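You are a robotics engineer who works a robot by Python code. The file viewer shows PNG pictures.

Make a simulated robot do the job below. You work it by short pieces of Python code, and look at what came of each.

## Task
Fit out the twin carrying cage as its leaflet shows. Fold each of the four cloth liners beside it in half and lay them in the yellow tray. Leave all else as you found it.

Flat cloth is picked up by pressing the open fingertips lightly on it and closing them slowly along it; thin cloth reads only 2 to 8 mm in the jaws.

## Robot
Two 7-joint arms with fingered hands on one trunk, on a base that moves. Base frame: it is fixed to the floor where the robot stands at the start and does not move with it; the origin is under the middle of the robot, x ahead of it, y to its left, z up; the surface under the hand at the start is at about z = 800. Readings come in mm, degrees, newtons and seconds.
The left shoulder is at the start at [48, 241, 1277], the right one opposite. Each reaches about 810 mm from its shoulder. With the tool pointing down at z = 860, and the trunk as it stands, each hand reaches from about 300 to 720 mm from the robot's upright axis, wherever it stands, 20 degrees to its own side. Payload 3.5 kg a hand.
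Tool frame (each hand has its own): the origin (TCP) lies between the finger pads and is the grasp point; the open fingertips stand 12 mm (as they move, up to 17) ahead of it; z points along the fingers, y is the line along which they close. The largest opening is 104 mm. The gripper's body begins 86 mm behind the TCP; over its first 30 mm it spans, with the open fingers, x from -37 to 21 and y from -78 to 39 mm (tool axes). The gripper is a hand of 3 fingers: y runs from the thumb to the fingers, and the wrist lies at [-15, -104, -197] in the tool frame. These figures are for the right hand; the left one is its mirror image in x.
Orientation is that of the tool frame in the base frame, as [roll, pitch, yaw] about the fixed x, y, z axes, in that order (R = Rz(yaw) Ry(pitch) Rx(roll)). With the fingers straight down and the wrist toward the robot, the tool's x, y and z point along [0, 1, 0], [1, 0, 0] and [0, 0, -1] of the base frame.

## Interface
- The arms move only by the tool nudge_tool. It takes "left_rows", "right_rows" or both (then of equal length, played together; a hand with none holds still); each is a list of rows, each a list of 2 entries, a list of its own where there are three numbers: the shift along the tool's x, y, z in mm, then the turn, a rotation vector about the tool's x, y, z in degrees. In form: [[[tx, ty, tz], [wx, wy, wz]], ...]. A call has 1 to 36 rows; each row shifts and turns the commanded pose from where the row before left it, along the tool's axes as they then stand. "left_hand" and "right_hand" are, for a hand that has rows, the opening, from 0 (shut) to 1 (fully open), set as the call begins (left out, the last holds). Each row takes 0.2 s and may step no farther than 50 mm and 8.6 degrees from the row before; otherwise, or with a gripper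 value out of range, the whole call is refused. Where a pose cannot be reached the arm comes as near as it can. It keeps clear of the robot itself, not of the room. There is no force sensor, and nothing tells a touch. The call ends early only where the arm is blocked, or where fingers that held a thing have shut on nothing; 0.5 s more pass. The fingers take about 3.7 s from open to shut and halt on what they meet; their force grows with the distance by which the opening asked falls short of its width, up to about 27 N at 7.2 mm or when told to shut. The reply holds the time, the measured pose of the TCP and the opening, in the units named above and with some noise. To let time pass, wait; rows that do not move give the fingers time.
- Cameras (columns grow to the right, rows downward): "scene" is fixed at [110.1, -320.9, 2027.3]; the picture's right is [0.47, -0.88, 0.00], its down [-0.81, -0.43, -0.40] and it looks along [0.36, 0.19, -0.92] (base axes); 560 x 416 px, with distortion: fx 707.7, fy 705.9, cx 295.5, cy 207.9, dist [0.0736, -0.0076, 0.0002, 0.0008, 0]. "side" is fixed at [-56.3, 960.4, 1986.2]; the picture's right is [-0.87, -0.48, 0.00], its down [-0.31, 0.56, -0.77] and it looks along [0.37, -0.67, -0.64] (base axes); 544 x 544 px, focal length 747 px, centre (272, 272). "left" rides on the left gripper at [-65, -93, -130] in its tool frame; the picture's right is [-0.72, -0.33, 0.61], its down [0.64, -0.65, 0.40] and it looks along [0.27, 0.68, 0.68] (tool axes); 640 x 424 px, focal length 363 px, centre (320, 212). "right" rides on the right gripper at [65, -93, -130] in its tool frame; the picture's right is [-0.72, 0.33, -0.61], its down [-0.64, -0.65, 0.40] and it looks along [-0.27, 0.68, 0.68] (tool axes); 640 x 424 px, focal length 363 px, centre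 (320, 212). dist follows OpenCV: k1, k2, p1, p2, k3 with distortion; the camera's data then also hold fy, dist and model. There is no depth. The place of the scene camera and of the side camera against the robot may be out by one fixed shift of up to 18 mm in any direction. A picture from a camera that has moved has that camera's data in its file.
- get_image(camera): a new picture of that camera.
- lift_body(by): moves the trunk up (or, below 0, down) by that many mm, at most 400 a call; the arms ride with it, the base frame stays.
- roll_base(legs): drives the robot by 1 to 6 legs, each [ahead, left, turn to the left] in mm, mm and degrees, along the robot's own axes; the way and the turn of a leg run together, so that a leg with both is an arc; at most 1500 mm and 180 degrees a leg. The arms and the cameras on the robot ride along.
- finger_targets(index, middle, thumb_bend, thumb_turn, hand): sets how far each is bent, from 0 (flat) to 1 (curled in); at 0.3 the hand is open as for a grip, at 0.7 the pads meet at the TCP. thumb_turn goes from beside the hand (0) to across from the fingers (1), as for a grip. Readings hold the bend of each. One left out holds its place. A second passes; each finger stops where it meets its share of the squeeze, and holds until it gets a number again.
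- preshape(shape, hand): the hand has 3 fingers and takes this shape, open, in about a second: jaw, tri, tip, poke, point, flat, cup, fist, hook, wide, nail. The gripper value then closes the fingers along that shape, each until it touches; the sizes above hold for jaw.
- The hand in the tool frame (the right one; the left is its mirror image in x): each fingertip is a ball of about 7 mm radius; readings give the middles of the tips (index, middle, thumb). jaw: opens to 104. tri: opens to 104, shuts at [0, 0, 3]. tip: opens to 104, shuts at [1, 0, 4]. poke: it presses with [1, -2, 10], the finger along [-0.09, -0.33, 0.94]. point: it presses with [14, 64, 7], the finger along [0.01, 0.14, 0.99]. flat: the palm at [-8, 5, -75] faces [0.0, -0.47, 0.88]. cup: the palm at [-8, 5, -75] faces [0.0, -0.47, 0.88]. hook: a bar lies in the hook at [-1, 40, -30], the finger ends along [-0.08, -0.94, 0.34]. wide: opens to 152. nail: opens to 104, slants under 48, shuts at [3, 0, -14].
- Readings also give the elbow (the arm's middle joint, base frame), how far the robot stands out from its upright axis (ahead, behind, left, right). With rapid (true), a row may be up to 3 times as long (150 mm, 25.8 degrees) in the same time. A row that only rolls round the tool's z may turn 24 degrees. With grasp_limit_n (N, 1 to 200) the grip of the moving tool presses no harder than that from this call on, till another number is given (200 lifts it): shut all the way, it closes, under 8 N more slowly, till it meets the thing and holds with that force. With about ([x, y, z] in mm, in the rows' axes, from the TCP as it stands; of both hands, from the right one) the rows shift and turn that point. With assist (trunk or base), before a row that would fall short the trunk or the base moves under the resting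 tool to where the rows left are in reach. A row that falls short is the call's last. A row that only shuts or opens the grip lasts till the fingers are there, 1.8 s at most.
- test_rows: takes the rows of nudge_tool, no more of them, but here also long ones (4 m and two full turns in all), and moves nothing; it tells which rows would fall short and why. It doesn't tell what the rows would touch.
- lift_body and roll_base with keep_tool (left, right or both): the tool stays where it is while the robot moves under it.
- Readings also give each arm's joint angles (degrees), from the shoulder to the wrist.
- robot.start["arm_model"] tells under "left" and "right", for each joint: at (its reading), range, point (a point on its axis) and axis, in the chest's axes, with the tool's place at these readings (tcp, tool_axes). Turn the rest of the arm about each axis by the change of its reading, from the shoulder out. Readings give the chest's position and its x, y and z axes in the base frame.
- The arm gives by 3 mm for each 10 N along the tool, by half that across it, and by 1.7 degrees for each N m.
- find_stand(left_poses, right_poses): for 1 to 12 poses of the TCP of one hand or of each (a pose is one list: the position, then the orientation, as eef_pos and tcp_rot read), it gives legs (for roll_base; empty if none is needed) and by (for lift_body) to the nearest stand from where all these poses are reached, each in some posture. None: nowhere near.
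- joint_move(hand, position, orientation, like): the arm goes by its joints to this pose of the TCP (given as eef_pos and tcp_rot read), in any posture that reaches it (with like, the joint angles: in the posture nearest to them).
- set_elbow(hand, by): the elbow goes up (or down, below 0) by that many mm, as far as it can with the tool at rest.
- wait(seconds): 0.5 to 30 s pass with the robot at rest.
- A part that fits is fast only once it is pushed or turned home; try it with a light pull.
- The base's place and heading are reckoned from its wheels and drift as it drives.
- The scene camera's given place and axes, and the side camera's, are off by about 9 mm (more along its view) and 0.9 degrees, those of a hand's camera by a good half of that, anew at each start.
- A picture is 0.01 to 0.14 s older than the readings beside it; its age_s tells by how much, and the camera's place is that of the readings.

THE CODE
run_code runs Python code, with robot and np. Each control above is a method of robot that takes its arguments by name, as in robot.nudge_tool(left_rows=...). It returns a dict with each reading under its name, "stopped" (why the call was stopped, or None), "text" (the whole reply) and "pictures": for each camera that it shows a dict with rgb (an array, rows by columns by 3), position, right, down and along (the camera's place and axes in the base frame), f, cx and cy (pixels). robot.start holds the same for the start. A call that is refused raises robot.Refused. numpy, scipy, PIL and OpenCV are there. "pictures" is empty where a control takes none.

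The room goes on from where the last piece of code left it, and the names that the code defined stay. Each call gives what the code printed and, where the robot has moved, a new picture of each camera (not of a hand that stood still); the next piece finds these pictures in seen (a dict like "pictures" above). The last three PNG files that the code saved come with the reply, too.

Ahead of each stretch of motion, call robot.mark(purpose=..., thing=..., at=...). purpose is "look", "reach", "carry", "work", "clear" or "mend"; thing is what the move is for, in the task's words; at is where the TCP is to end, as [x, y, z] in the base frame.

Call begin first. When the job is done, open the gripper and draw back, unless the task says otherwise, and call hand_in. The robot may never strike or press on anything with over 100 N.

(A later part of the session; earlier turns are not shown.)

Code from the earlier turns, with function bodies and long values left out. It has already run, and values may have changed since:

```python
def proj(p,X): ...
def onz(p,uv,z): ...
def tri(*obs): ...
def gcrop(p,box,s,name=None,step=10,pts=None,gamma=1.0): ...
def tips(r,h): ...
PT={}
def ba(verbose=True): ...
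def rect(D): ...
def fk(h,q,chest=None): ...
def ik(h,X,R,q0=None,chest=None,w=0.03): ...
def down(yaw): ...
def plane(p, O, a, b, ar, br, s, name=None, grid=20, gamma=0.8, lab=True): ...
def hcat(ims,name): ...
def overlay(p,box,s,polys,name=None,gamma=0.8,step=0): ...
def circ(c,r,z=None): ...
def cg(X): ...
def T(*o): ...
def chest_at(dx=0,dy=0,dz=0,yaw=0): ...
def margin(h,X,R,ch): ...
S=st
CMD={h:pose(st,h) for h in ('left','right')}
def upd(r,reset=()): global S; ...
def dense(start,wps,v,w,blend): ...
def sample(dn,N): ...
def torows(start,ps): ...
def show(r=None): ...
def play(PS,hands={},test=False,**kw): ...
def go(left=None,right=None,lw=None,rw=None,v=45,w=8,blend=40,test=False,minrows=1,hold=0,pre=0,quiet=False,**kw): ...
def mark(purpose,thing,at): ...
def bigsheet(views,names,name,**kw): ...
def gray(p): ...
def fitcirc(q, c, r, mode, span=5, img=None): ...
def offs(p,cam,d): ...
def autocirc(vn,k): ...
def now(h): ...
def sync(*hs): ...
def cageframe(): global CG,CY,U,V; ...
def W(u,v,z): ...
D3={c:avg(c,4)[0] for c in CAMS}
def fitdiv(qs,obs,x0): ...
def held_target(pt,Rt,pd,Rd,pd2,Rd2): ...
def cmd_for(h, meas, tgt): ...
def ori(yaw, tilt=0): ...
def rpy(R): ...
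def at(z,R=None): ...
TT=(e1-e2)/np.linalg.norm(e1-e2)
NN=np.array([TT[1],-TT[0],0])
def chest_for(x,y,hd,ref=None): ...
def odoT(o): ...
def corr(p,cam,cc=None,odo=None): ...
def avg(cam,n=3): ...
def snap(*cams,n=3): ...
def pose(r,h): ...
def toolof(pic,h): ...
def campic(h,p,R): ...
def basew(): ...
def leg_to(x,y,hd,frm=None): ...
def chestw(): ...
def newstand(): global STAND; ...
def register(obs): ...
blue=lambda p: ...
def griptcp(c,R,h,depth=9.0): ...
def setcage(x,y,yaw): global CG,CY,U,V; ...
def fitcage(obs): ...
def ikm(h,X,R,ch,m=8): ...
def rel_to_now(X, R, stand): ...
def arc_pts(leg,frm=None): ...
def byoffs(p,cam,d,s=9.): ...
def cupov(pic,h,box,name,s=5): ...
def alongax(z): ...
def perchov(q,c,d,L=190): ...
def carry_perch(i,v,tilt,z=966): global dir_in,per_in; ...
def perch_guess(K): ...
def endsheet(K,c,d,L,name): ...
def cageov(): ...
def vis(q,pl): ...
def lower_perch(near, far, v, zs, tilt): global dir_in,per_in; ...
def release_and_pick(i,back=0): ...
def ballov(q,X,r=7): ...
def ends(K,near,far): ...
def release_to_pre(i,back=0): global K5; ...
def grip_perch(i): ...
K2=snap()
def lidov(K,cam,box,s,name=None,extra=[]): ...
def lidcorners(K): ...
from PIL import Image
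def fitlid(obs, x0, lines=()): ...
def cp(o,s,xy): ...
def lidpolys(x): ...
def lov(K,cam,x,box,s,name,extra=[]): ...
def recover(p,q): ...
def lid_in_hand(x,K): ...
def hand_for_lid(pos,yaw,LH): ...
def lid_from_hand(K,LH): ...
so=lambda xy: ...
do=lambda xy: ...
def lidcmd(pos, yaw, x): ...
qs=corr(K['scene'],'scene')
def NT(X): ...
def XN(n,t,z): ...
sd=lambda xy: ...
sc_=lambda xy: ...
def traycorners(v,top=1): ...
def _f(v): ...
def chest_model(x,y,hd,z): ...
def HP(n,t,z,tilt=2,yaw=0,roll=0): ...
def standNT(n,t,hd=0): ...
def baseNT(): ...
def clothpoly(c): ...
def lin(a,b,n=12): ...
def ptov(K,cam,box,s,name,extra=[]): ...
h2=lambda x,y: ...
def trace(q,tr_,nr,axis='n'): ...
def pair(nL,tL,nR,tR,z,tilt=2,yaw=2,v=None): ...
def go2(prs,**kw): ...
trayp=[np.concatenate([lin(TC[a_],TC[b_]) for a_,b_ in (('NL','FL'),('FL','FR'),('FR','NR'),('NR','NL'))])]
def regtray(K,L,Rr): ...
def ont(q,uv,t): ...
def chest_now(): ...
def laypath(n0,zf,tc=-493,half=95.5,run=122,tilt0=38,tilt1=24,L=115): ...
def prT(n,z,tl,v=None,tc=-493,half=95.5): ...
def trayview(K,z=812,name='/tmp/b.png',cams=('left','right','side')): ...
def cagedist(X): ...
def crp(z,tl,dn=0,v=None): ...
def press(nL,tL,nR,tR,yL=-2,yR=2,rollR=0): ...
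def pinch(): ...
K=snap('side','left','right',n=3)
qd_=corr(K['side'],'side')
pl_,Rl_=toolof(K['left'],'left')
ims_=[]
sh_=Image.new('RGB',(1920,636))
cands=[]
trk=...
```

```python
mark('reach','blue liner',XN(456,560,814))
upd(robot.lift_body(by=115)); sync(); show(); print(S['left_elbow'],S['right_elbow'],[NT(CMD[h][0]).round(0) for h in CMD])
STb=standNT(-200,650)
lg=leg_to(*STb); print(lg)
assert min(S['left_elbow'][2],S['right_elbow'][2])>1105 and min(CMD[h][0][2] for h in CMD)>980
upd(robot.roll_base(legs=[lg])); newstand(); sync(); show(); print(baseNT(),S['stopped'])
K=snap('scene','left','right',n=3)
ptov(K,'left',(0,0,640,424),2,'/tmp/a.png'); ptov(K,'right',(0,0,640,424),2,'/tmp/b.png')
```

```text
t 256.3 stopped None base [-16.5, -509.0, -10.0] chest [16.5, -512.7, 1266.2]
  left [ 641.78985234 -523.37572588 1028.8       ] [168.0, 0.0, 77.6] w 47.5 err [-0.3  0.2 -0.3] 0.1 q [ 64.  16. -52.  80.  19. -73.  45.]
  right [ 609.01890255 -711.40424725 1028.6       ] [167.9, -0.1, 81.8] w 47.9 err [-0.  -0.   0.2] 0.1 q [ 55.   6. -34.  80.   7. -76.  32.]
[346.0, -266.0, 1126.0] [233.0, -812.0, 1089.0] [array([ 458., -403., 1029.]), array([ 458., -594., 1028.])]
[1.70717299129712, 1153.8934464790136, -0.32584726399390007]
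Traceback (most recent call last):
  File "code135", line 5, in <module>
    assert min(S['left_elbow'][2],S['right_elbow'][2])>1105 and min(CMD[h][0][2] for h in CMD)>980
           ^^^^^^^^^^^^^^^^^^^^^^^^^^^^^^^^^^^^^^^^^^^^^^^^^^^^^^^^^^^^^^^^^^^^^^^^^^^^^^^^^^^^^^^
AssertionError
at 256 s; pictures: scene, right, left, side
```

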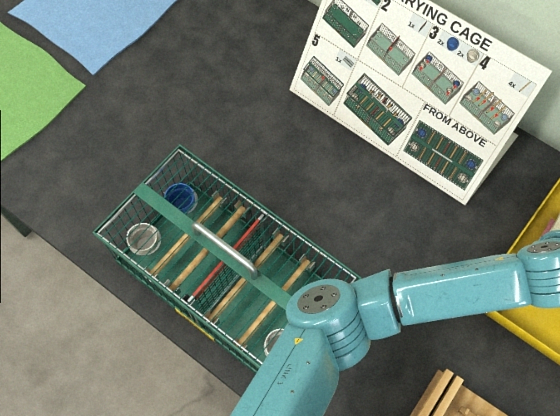

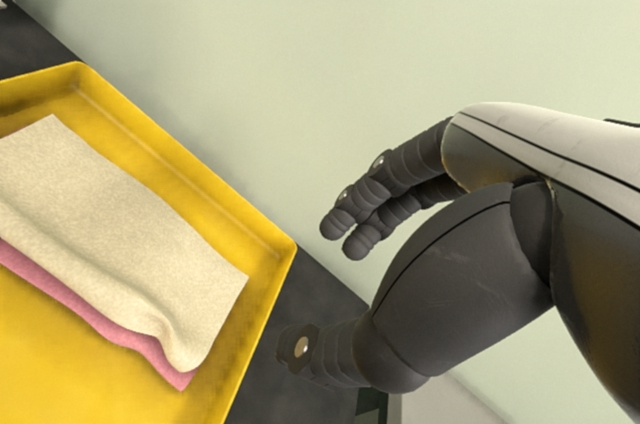

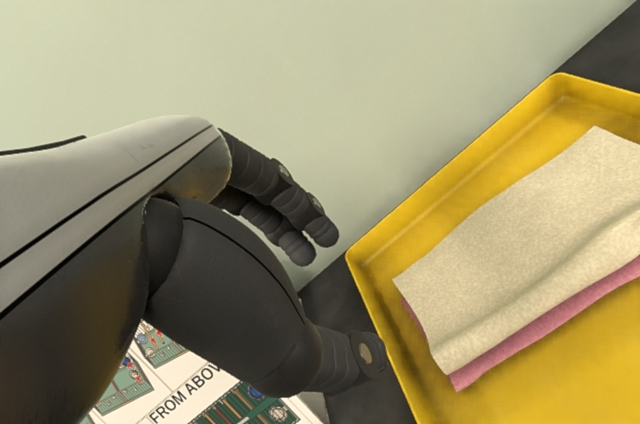

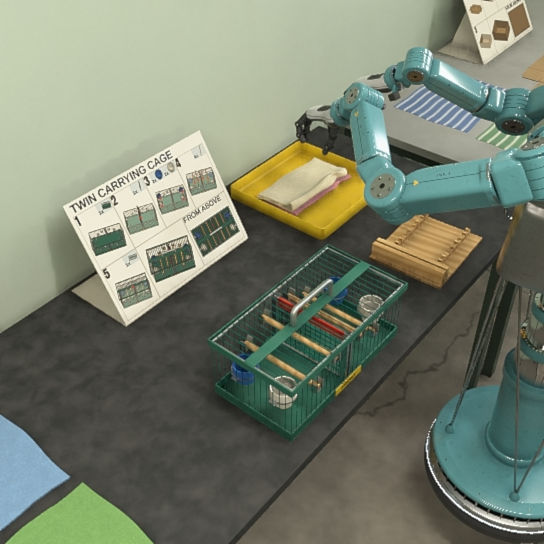

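```python
upd(robot.set_elbow(hand='right',by=65)); sync(); print(S['right_elbow'],S['right_joint angles'])
lg=leg_to(*STb); print(lg)
assert min(S['left_elbow'][2],S['right_elbow'][2])>1105 and min(CMD[h][0][2] for h in CMD)>980
upd(robot.roll_base(legs=[lg])); newstand(); sync(); show(); print(baseNT(),S['stopped'])
K=snap('scene','left','right',n=3)
ptov(K,'left',(0,0,640,424),2,'/tmp/a.png'); ptov(K,'right',(0,0,640,424),2,'/tmp/b.png')
```

```text
[247.0, -874.0, 1151.0] [69.5, 19.2, -62.4, 80.1, 24.7, -70.9, 52.6]
[1.805604123372596, 1153.911091285361, -0.32584726399390007]
t 263.2 stopped None base [186.5, 637.3, -10.0] chest [218.1, 636.1, 1266.4]
  left [ 839.42904895  627.09950113 1029.2       ] [167.8, 0.1, 77.7] w 47.5 err [-0.   0.3 -0.4] 0.0 q [ 64.  16. -52.  80.  19. -73.  45.]
  right [ 806.26081722  438.36943356 1029.7       ] [168.3, 0.2, 81.9] w 47.9 err [-0.2  0.1  0.2] 0.1 q [ 70.  19. -62.  80.  25. -71.  52.]
[-204.18349004  660.22970898    0.32584726] None
at 263 s; pictures: scene, right, left, side, a.png, b.png
```

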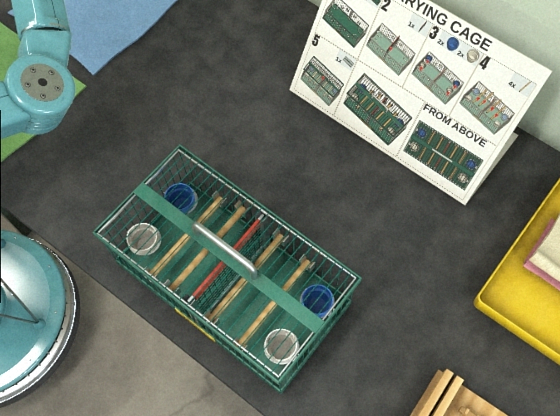

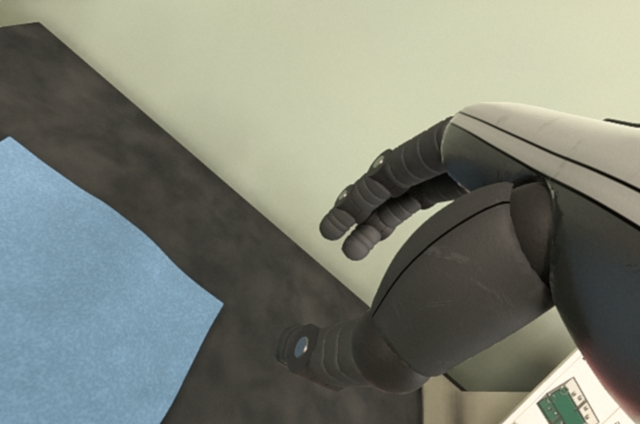

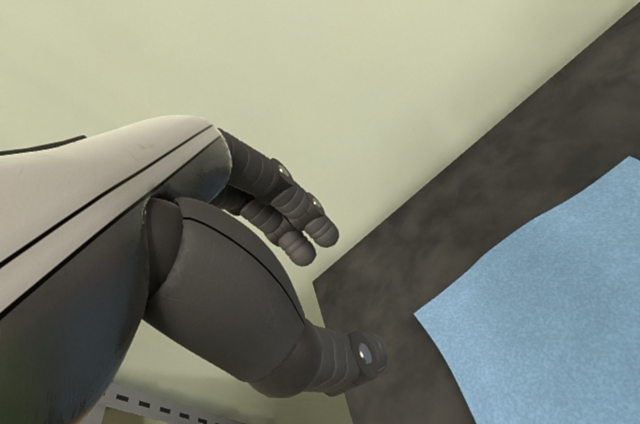

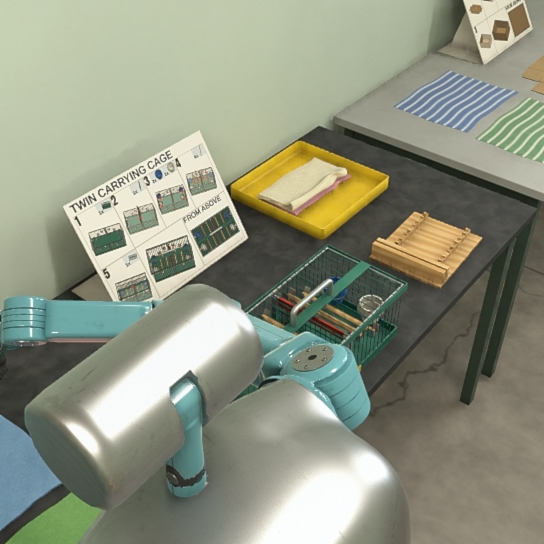

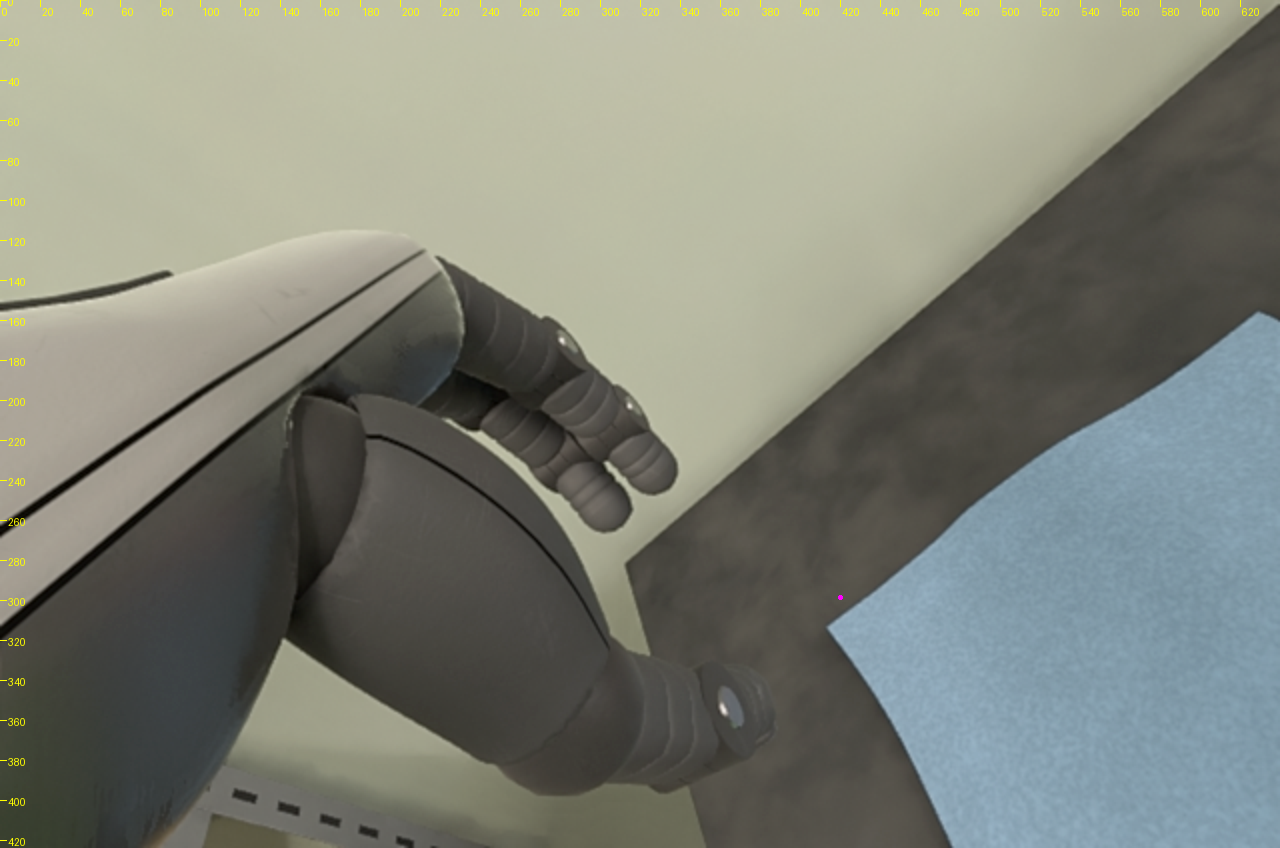

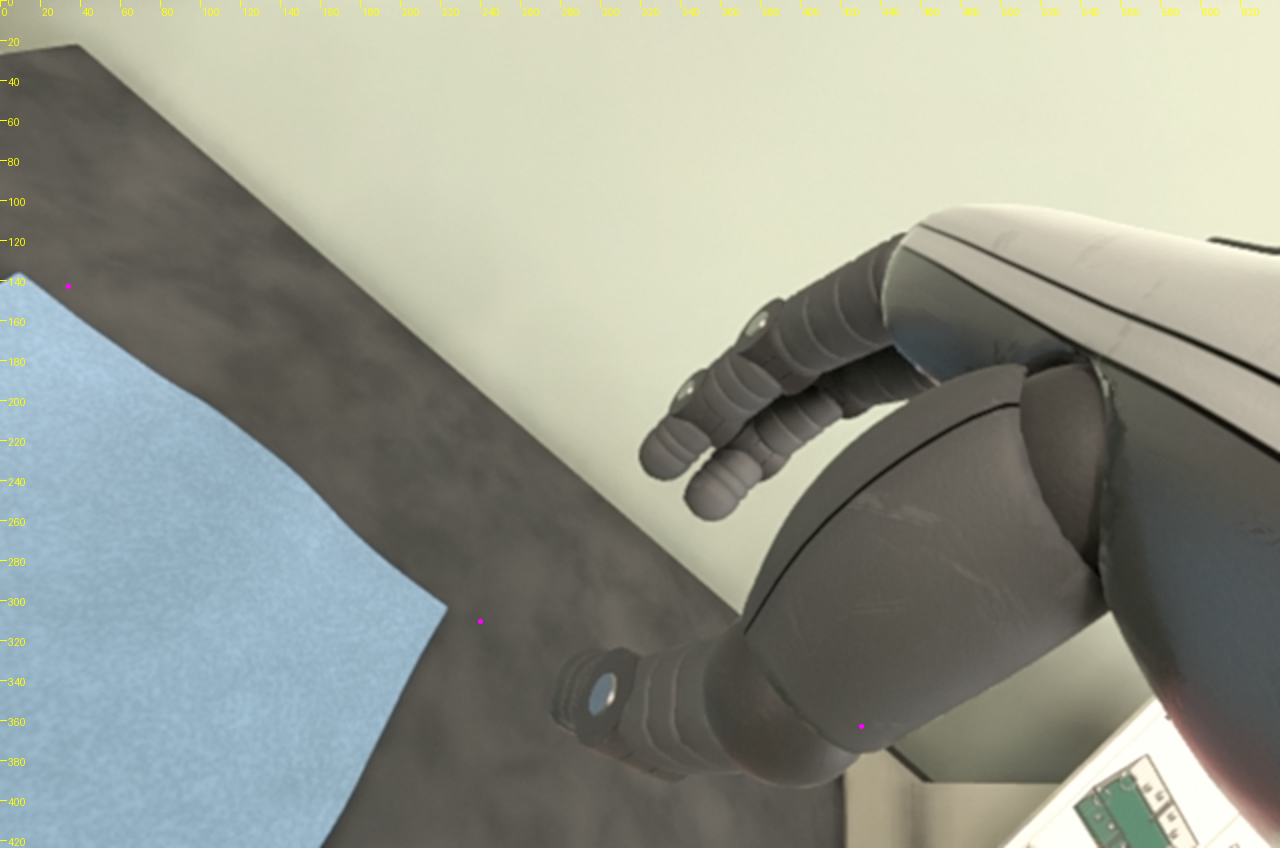

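```python
register([(K['left'],'left',PT['blFL'],h2(827,627)),(K['right'],'right',PT['blFL'],h2(19,272)),(K['left'],'left',PT['blFR'],h2(1258,312)),(K['right'],'right',PT['blFR'],h2(447,606))])
print(baseNT())
ql4=corr(K['left'],'left'); qr4=corr(K['right'],'right')
print('back edge',[NT(onz(ql4,h2(*u_),803)).round(1) for u_ in ((626,564),(1275,8))],[NT(onz(qr4,h2(*u_),803)).round(1) for u_ in ((79,45),(735,611))])
for nm_,a_,b_ in (('blFL',h2(827,627),h2(19,272)),('blFR',h2(1258,312),h2(447,606))):
    X_,e_=tri((ql4,a_),(qr4,b_)); print(nm_,NT(X_).round(1),e_,NT(onz(ql4,a_,806.4)).round(1),NT(onz(qr4,b_,806.4)).round(1))
hcat([plane(q_,XN(0,0,806.5),-TT,-NN,(-820,-510),(-610,-10),1.6,None,grid=20) for q_ in (qs,ql4,corr(D3['right'],'right'))],'/tmp/a.png')
```

```text
odo [-10.96  -6.76  -0.46] res [-3.6  0.3 -0.6 -4.1  0.5 -2.3  2.   0.5]
base [180.6 629.  -10.5]
[-198.60942154  650.95657197   -0.35559394]
back edge [array([738.4, 897.2, 803. ]), array([734.7, 365.3, 803. ])] [array([737.6, 895.4, 803. ]), array([734.7, 330.6, 803. ])]
blFL [583.3 783.2 807.1] [array([0.2, 0.2]), array([ 0.2, -0.2])] [584.1 783.4 806.4] [583.4 783.5 806.4]
blFR [577.  533.5 807.7] [array([-0.2, -0.2]), array([-0.2,  0.2])] [577.6 533.  806.4] [578.3 533.1 806.4]
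at 263 s; pictures: a.png
```

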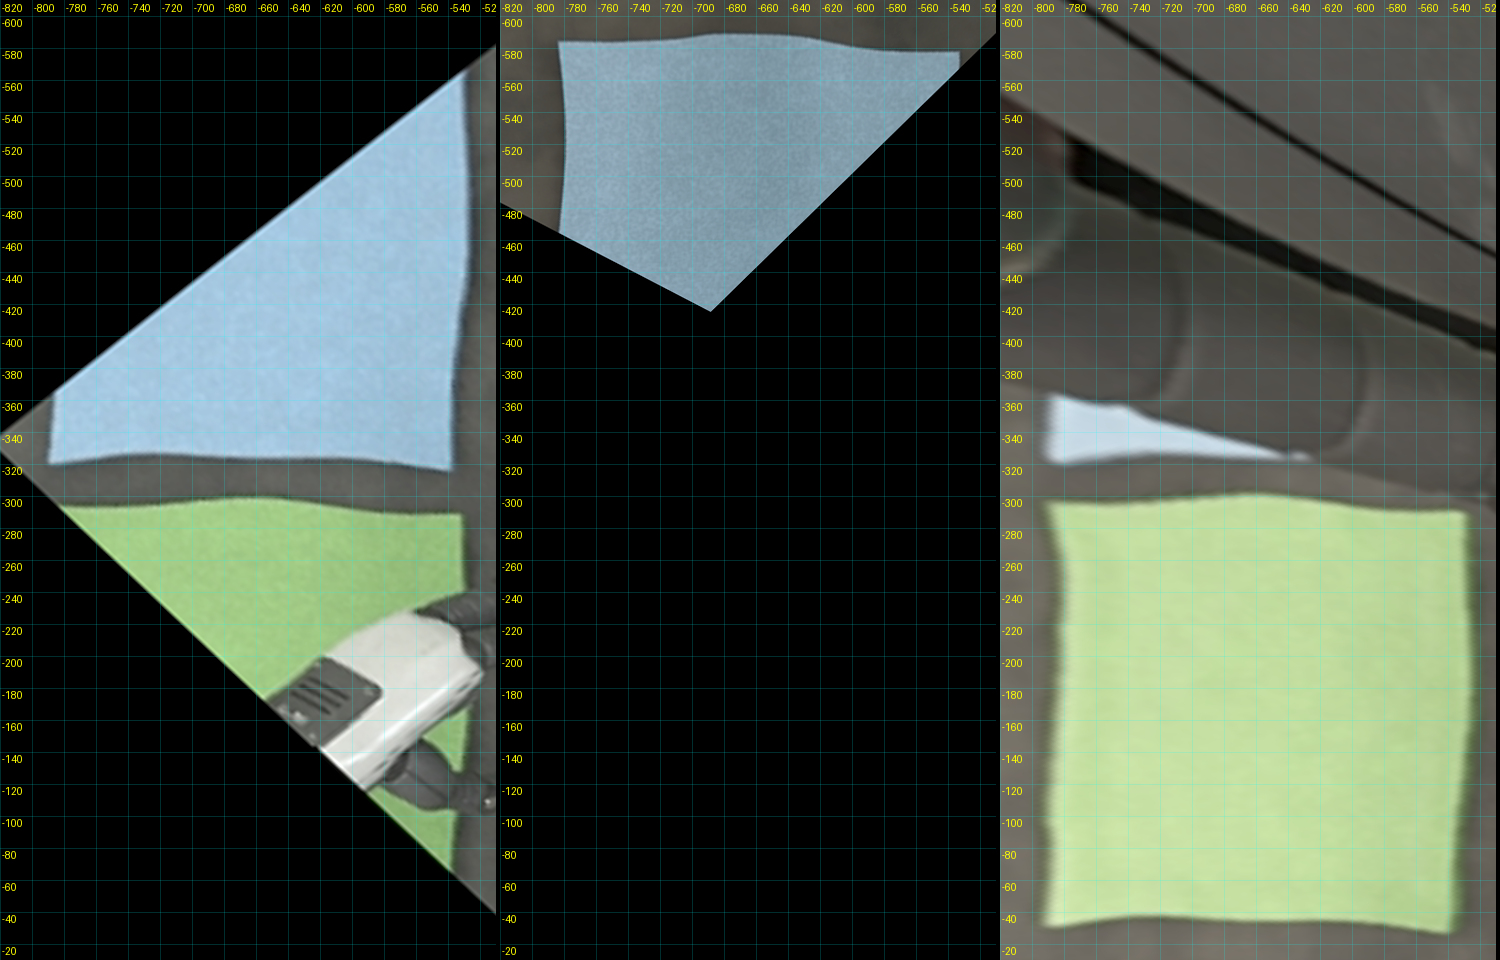

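```python
PT['blFL']=XN(583.4,783,806.4); PT['blFR']=XN(579.7,531.2,806.4); PT['blNL']=XN(319.2,790.3,806.4); PT['grFL']=XN(292.9,783,806.4)
register([(K['left'],'left',PT['blFL'],h2(827,627)),(K['right'],'right',PT['blFL'],h2(19,272)),(K['left'],'left',PT['blFR'],h2(1258,312)),(K['right'],'right',PT['blFR'],h2(447,606))])
print(baseNT())
BL=(459.5,753,455.5,557)
go(left=[HP(BL[0],BL[1],880,2,-2),HP(BL[0],BL[1],825,1,-2),HP(BL[0],BL[1],813.8,0.7,-2)+(6,)],
   right=[HP(BL[2],BL[3],880,2,2),HP(BL[2],BL[3],825,0.5,2),HP(BL[2],BL[3],813.4,0,2)+(6,)],blend=[25,3],lw=42,rw=42,test=True)
```

```text
odo [ -6.18 -16.51   0.05] res [-0.5  0.5 -0.1 -0.8  0.1 -0.7  0.5  0.5]
base [179.8 621.  -10. ]
[-198.04936438  642.8584265     0.15357322]
9 rows: every row is in reach
left fingertips at the last pose, as now bent (base frame): [[882.0, 617.0, 810.0], [886.0, 634.0, 810.0], [822.0, 636.0, 810.0]]
right fingertips at the last pose, as now bent (base frame): [[846.0, 438.0, 810.0], [844.0, 422.0, 810.0], [783.0, 441.0, 811.0]]
at 263 s; pictures: scene, side
```

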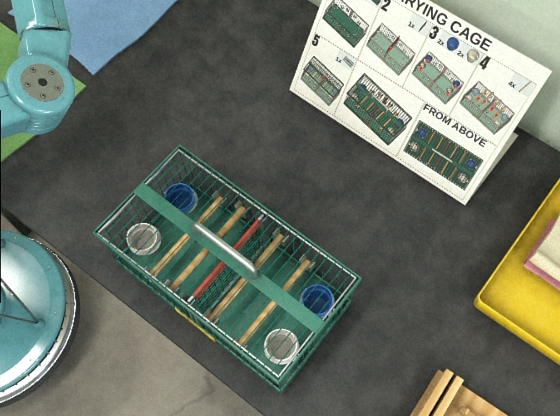

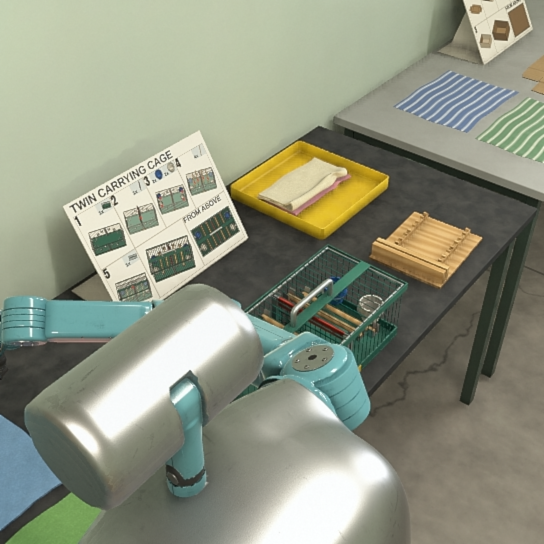

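```python
go(left=[HP(BL[0],BL[1],880,2,-2),HP(BL[0],BL[1],825,1,-2),HP(BL[0],BL[1],813.8,0.7,-2)+(6,)],
   right=[HP(BL[2],BL[3],880,2,2),HP(BL[2],BL[3],825,0.5,2),HP(BL[2],BL[3],813.4,0,2)+(6,)],blend=[25,3],lw=42,rw=42)
for h in('left','right'): print(h,NT(pose(S,h)[0]).round(1),NT(tips(S,h)).round(1).tolist())
ez=[pose(S,h)[0][2]-CMD[h][0][2] for h in('left','right')]; print(ez)
assert max(ez)<2.5 and min(ez)>0.0
mark('work','blue liner',XN(455.5,557,814))
pinch()
K=snap('scene','side','left','right',n=3)
hcat([plane(corr(K[c_],c_),XN(0,0,806.5),-TT,-NN,(-820,-510),(-610,-280),1.8,None,grid=20) for c_ in('scene','left','right')],'/tmp/b.png')
```

```text
t 266.2 stopped None base [186.4, 637.0, -10.0] chest [217.1, 634.8, 1266.5]
  left [845.87570074 613.53218711 814.7       ] [179.2, 0.1, 77.7] w 43.6 err [-0.6 -0.5  0.9] 0.2 q [ 59.   0. -53.  32.  21. -42.  34.]
  right [807.94381942 420.69904064 814.3       ] [-179.9, 0.2, 81.8] w 39.6 err [-0.2 -1.1  0.9] 0.2 q [ 61.   0. -63.  31.  27. -42.  40.]
left [459.  752.4 814.7] [[486.5, 745.1, 811.4], [488.0, 762.4, 812.4], [429.9, 753.6, 812.7]]
right [455.5 555.9 814.3] [[481.8, 562.1, 809.7], [483.6, 545.1, 810.0], [426.6, 555.3, 811.2]]
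[0.8999999999999773, 0.8999999999998636]
t 270.4 stopped None base [186.4, 637.0, -10.0] chest [217.2, 634.8, 1266.4]
  left [846.37718279 611.83262371 816.5       ] [179.2, 0.3, 77.6] w 0.0 err [-0.1 -2.2  2.7] 0.4 q [ 59.   0. -53.  32.  21. -42.  34.]
  right [808.44286013 421.79947617 814.5       ] [180.0, 0.1, 81.9] w 0.0 err [0.3 0.  1.1] 0.1 q [ 61.   0. -63.  31.  27. -42.  40.]
left [459.8 750.8 816.5] [[459.6, 745.5, 813.7], [458.1, 761.7, 813.9], [444.5, 751.4, 813.5]]
right [455.8 557.1 814.5] [[458.3, 563.3, 810.7], [460.0, 546.1, 811.6], [443.2, 555.7, 810.2]]
at 270 s; pictures: scene, right, left, side, b.png
```

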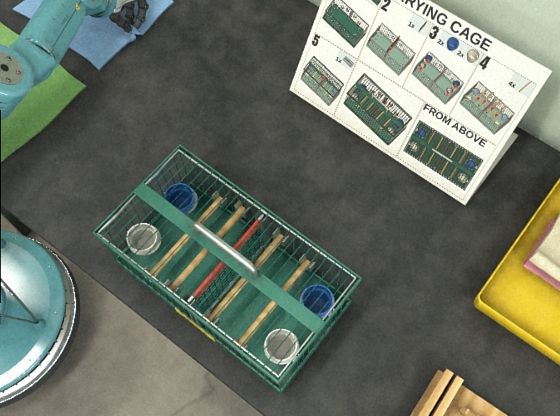

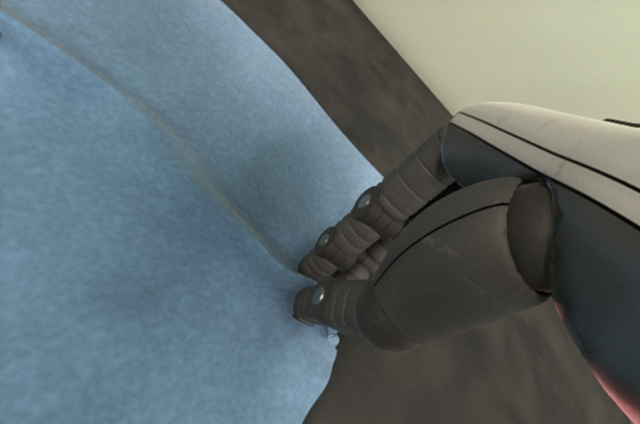

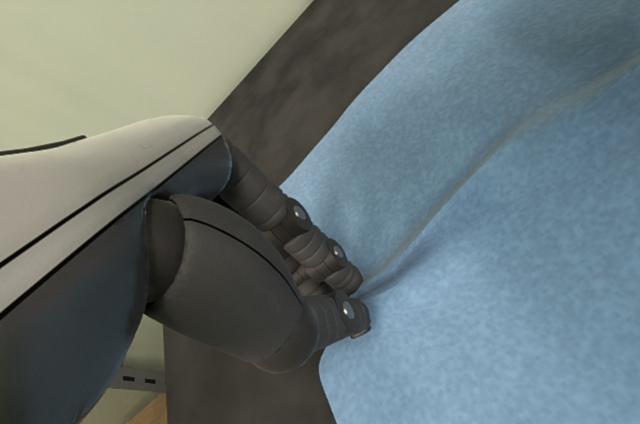

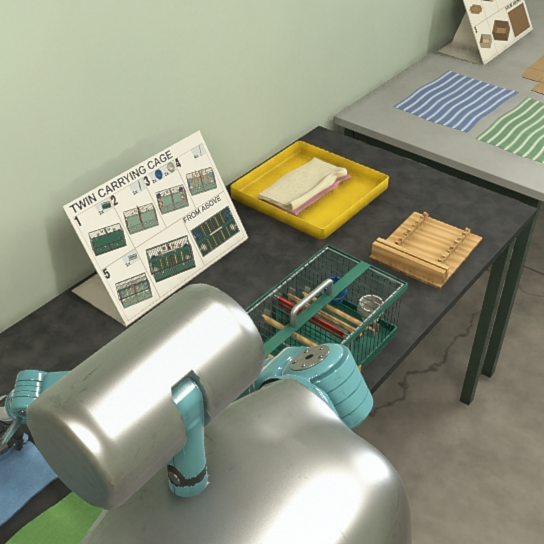

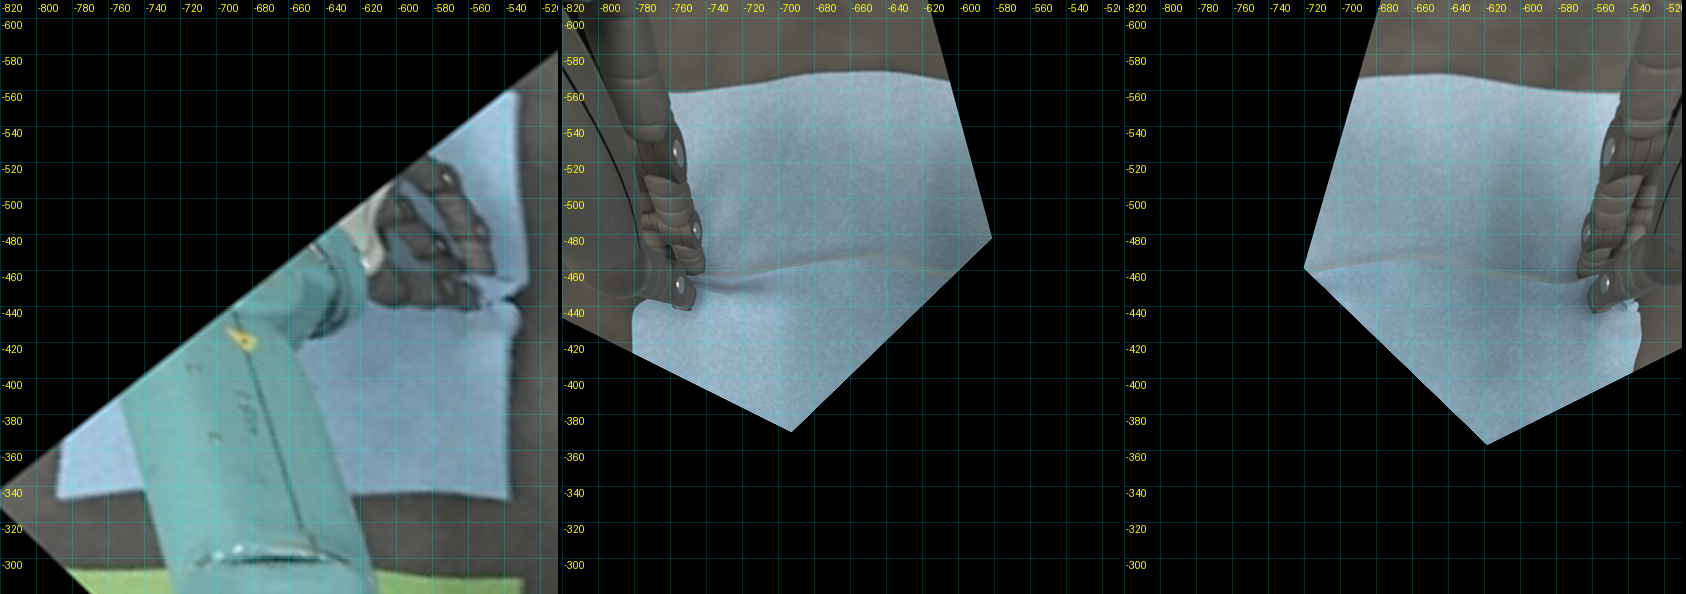

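```python
mark('work','blue liner',XN(450,545,1015))
go(left=[HP(459.5,753,835,1,-2)+(10,),HP(458,751,935,5,-2)+(24,),HP(450,741,1015,14,-2)+(30,)],
   right=[HP(455.5,557,835,1,2)+(10,),HP(456,555,935,5,2)+(24,),HP(450,545,1015,14,2)+(30,)],blend=[5,20])
print(S['left_fingertips'],S['right_fingertips'],S['left_elbow'],S['right_elbow'])
```

```text
t 272.9 stopped None base [186.4, 637.0, -10.0] chest [218.0, 634.9, 1266.7]
  left [ 834.48468574  603.22225126 1014.3       ] [166.1, 0.0, 77.9] w 0.0 err [-0.5 -0.7 -0.7] 0.1 q [ 61.  16. -53.  82.  16. -72.  47.]
  right [ 801.25288983  410.29320279 1014.6       ] [166.2, -0.2, 81.9] w 0.0 err [ 0.7 -0.6 -0.4] 0.3 q [ 66.  22. -63.  84.  22. -69.  54.]
[[-5.6, 0.8, 3.5], [10.9, -0.9, 3.1], [-1.3, -15.1, 3.0]] [[6.1, 2.7, 3.8], [-11.1, 3.8, 2.9], [-0.9, -12.7, 4.3]] [541.0, 886.0, 1114.0] [439.0, 263.0, 1139.0]
at 273 s; pictures: scene, right, left, side
```

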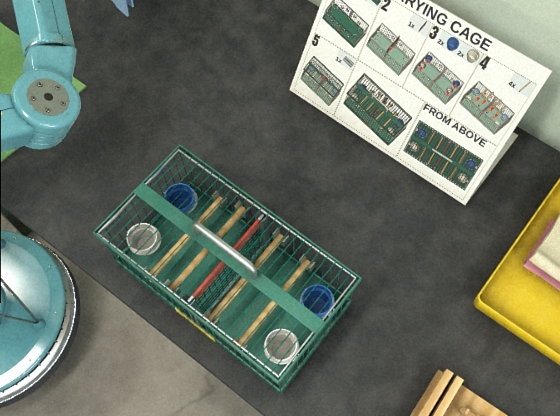

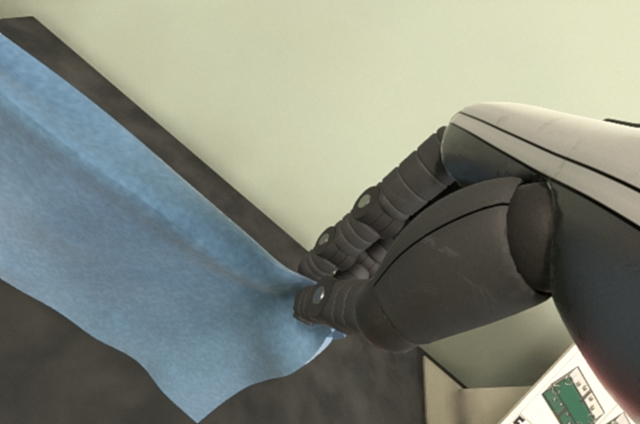

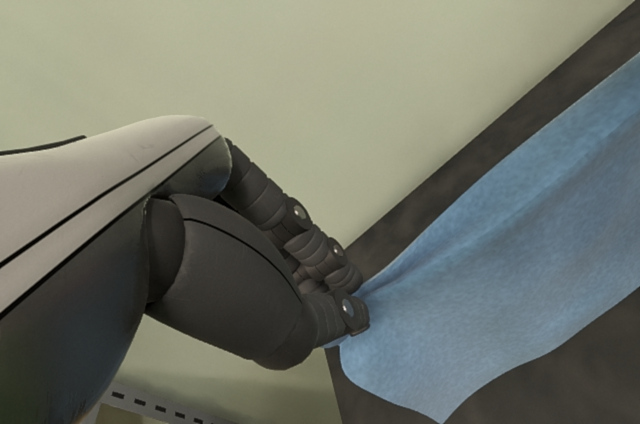

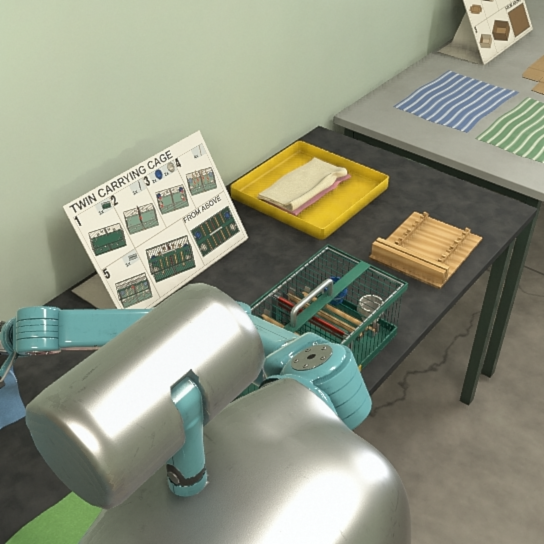

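```python
mark('carry','blue liner',XN(420,-591,828))
lg=leg_to(*standNT(-200,-508)); print(lg)
upd(robot.roll_base(legs=[lg])); newstand(); sync(); show(); print(baseNT(),S['stopped'])
K=snap('side','left','right',n=2)
ptov(K,'left',(0,0,640,424),2,'/tmp/a.png',trayp); ptov(K,'right',(0,0,640,424),2,'/tmp/b.png',trayp)
gcrop(K['side'],(220,90,400,250),5,'/tmp/c.png',step=10)
```

```text
[-3.4470238900446195, -1150.5422541604737, -0.1535732223624482]
t 279.1 stopped None base [-11.7, -502.7, -9.9] chest [19.5, -509.0, 1266.7]
  left [ 636.98353382 -542.45038741 1014.2       ] [166.2, 0.0, 77.7] w 0.0 err [-0.1  0.3 -0.4] 0.1 q [ 61.  16. -53.  82.  16. -72.  47.]
  right [ 602.85130229 -734.88022078 1014.4       ] [166.2, -0.2, 81.8] w 0.0 err [0.  0.3 0.2] 0.0 q [ 66.  22. -63.  84.  22. -69.  54.]
[-192.17791508 -514.22789962    0.25357322] None
at 279 s; pictures: scene, right, left, side, a.png, b.png, c.png
```

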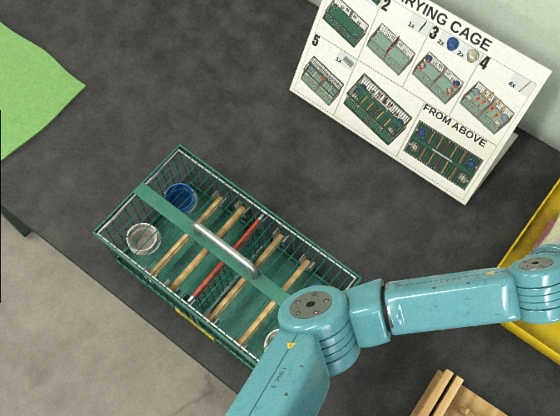

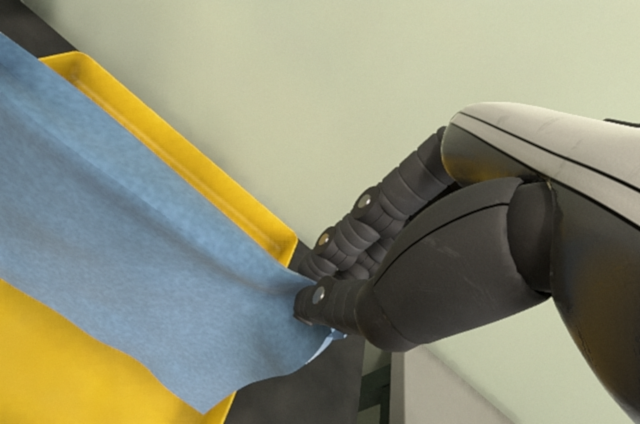

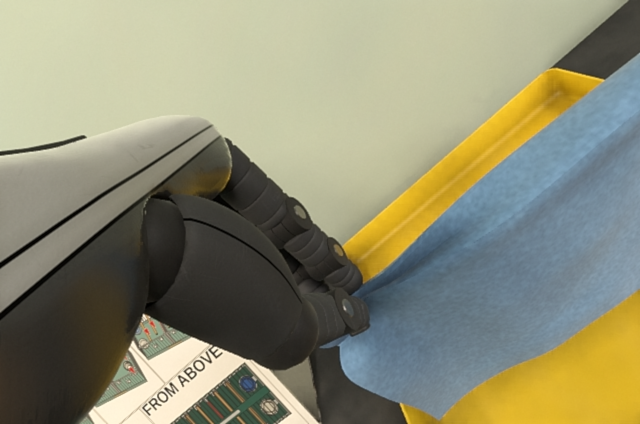

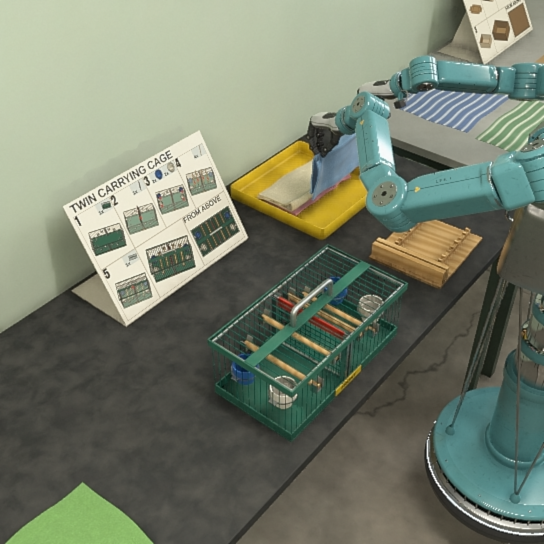

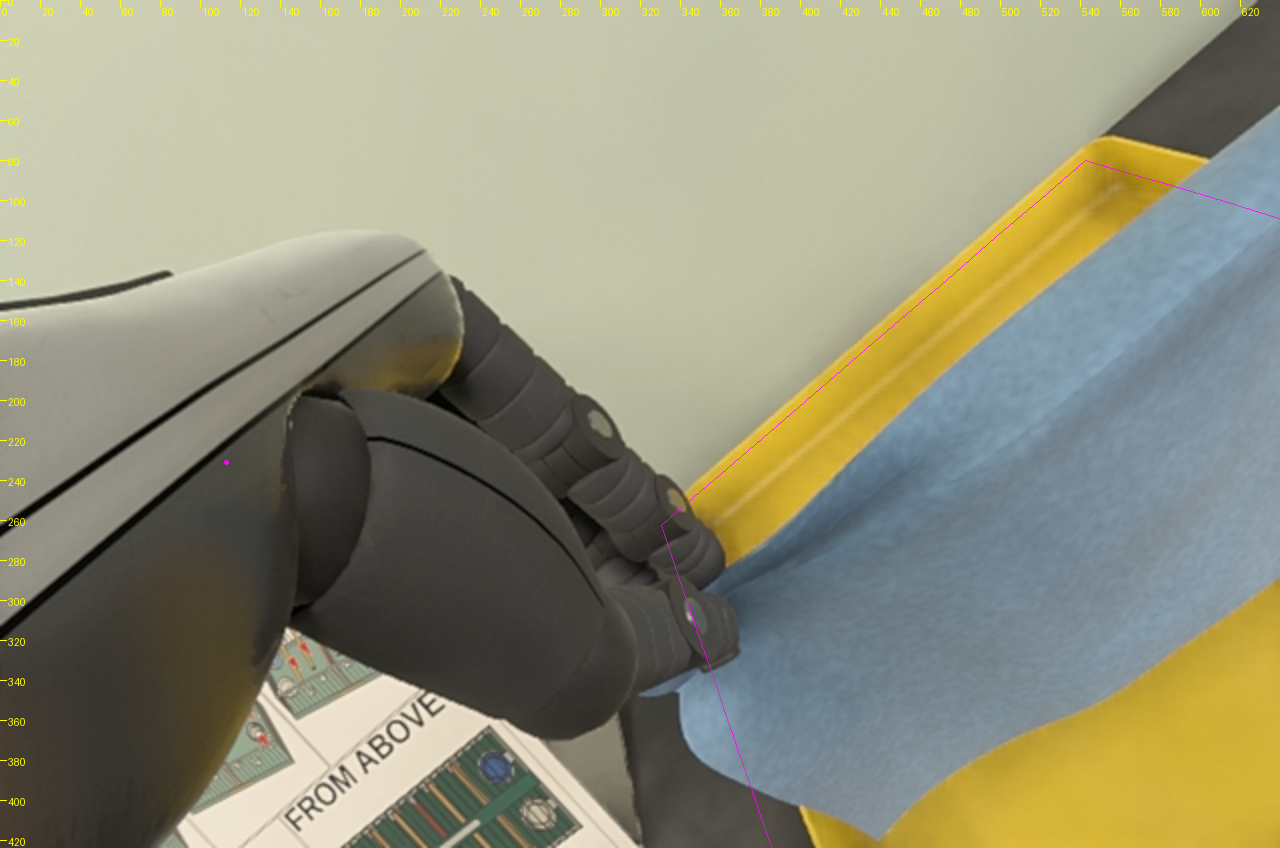

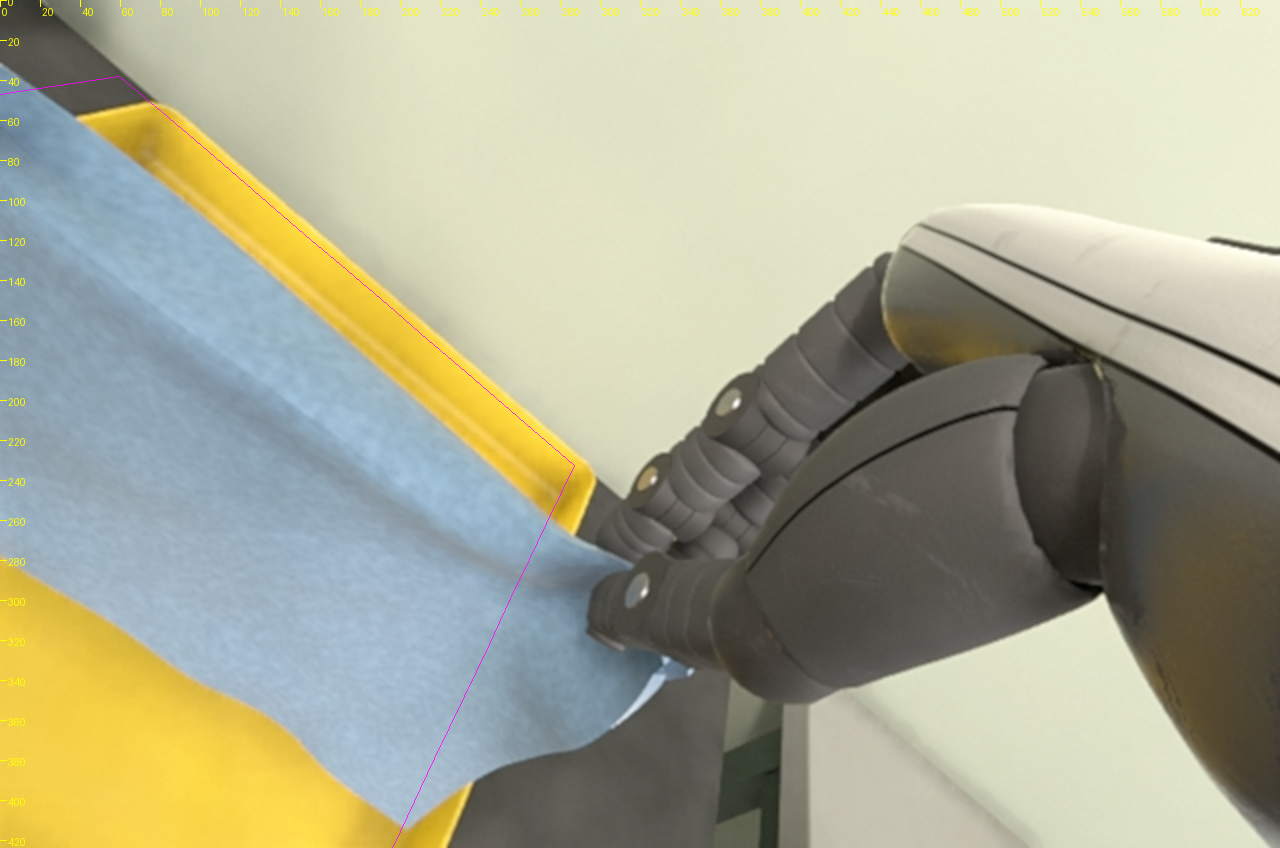

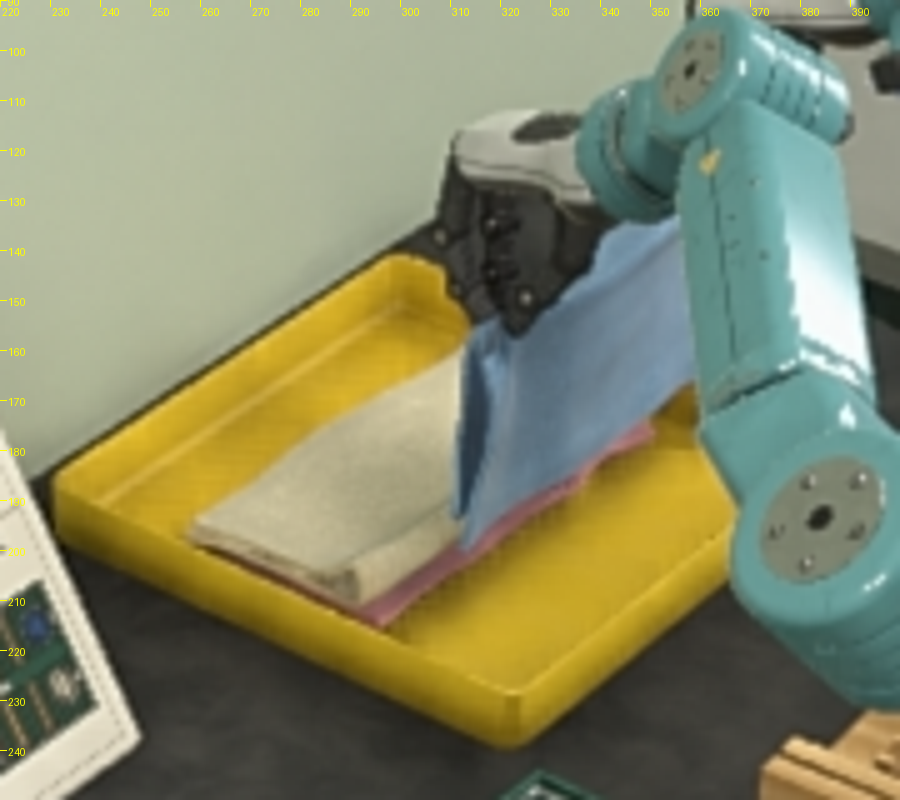

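```python
regtray(K,[('F',(700,481)),('F',(1085,148)),('R',(1130,138)),('R',(1200,157)),('L',(803,808)),('L',(818,845))],
          [('F',(190,119)),('F',(580,459)),('L',(85,117)),('L',(145,104)),('R',(588,500)),('R',(468,788)),('R',(447,845))])
ql3=corr(K['left'],'left'); qd_=corr(K['side'],'side')
X_,e_=tri((ql3,h2(879,838)),(qd_,cp((220,90),5,(465,552)))); print('near-half left corner',NT(X_).round(1),e_,NT(CMD['left'][0]).round(1))
for xy in ((352,570),(358,600),(325,583),(200,520),(192,540),(382,622)): print(xy,ont(qd_,cp((220,90),5,xy),-367).round(0))
ch_=chest_now()
def nearpath(n0,z0,n1,z1,tc=-492,half=98):
    def pr(n,z,tl,v): return pair(n,tc+half,n,tc-half,z,tl,2,v)
    return [pr(n0-10,z0+26,26,30),pr(n0,z0+4,28,14),pr(n0-26,z0-5,27,12),pr(n0-60,z0-40,24,14),pr(n1+16,z1+26,17,14),pr(n1,z1,14,10)]
LP=nearpath(544,830+126,420,828)
qq_={h:np.array(S[h+'_joint angles']) for h in('left','right')}
for pr_ in LP:
    o_=[]
    for i_,h in enumerate(('left','right')):
        q_,e_=ik(h,pr_[i_][0],pr_[i_][1],q0=qq_[h],chest=ch_,w=0.01); qq_[h]=q_; pts_=fk(h,q_,ch_)[2]
        o_.append('%s err %.0f q4 %.0f elbow %s dcage %.0f'%(h,e_,q_[3],NT(pts_[3]).round(0),min(cagedist(p_) for p_ in lin(pts_[3],pts_[5]))))
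    print(NT(pr_[0][0]).round(0),o_)
go2(LP,blend=[12,6,12,15,10],test=True)
```

```text
odo [-11.57   4.23  -0.  ] res [-0.2 -0.7  0.   0.8 -1.  -1.1  1.4 -0.5 -0.3  0.   0.9  0.8 -0.2 -0.1] base [-201.6 -494.8    0.2]
near-half left corner [ 436.7 -373.7  881.5] [array([0.5, 0.5]), array([-0.1, -0. ])] [ 446.9 -404.  1014.6]
(352, 570) [ 505. -367.  844.]
(358, 600) [ 501. -367.  826.]
(325, 583) [ 523. -367.  828.]
(200, 520) [ 610. -367.  832.]
(192, 540) [ 616. -367.  816.]
(382, 622) [ 484. -367.  819.]
[ 534. -394.  982.] ['left err 0 q4 56 elbow [ 114. -229. 1119.] dcage 176', 'right err 0 q4 55 elbow [ 122. -767. 1135.] dcage 481']
[ 544. -394.  960.] ['left err 0 q4 48 elbow [ 113. -244. 1115.] dcage 179', 'right err 0 q4 47 elbow [ 121. -750. 1129.] dcage 474']
[ 518. -394.  951.] ['left err 0 q4 59 elbow [ 100. -223. 1097.] dcage 154', 'right err 0 q4 58 elbow [ 110. -773. 1114.] dcage 468']
[ 484. -394.  916.] ['left err 0 q4 66 elbow [  82. -210. 1076.] dcage 129', 'right err 0 q4 65 elbow [  95. -787. 1094.] dcage 457']
[ 436. -394.  854.] ['left err 0 q4 68 elbow [  61. -203. 1053.] dcage 106', 'right err 0 q4 68 elbow [  76. -794. 1072.] dcage 446']
[ 420. -394.  828.] ['left err 0 q4 67 elbow [  55. -205. 1047.] dcage 101', 'right err 0 q4 67 elbow [  71. -792. 1065.] dcage 443']
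20 rows: every row is in reach
left fingertips at the last pose, as now bent (base frame): [[618.0, -518.0, 824.0], [620.0, -502.0, 824.0], [604.0, -510.0, 821.0]]
right fingertips at the last pose, as now bent (base frame): [[588.0, -700.0, 826.0], [586.0, -717.0, 827.0], [572.0, -704.0, 822.0]]
at 279 s; pictures: scene, side
```

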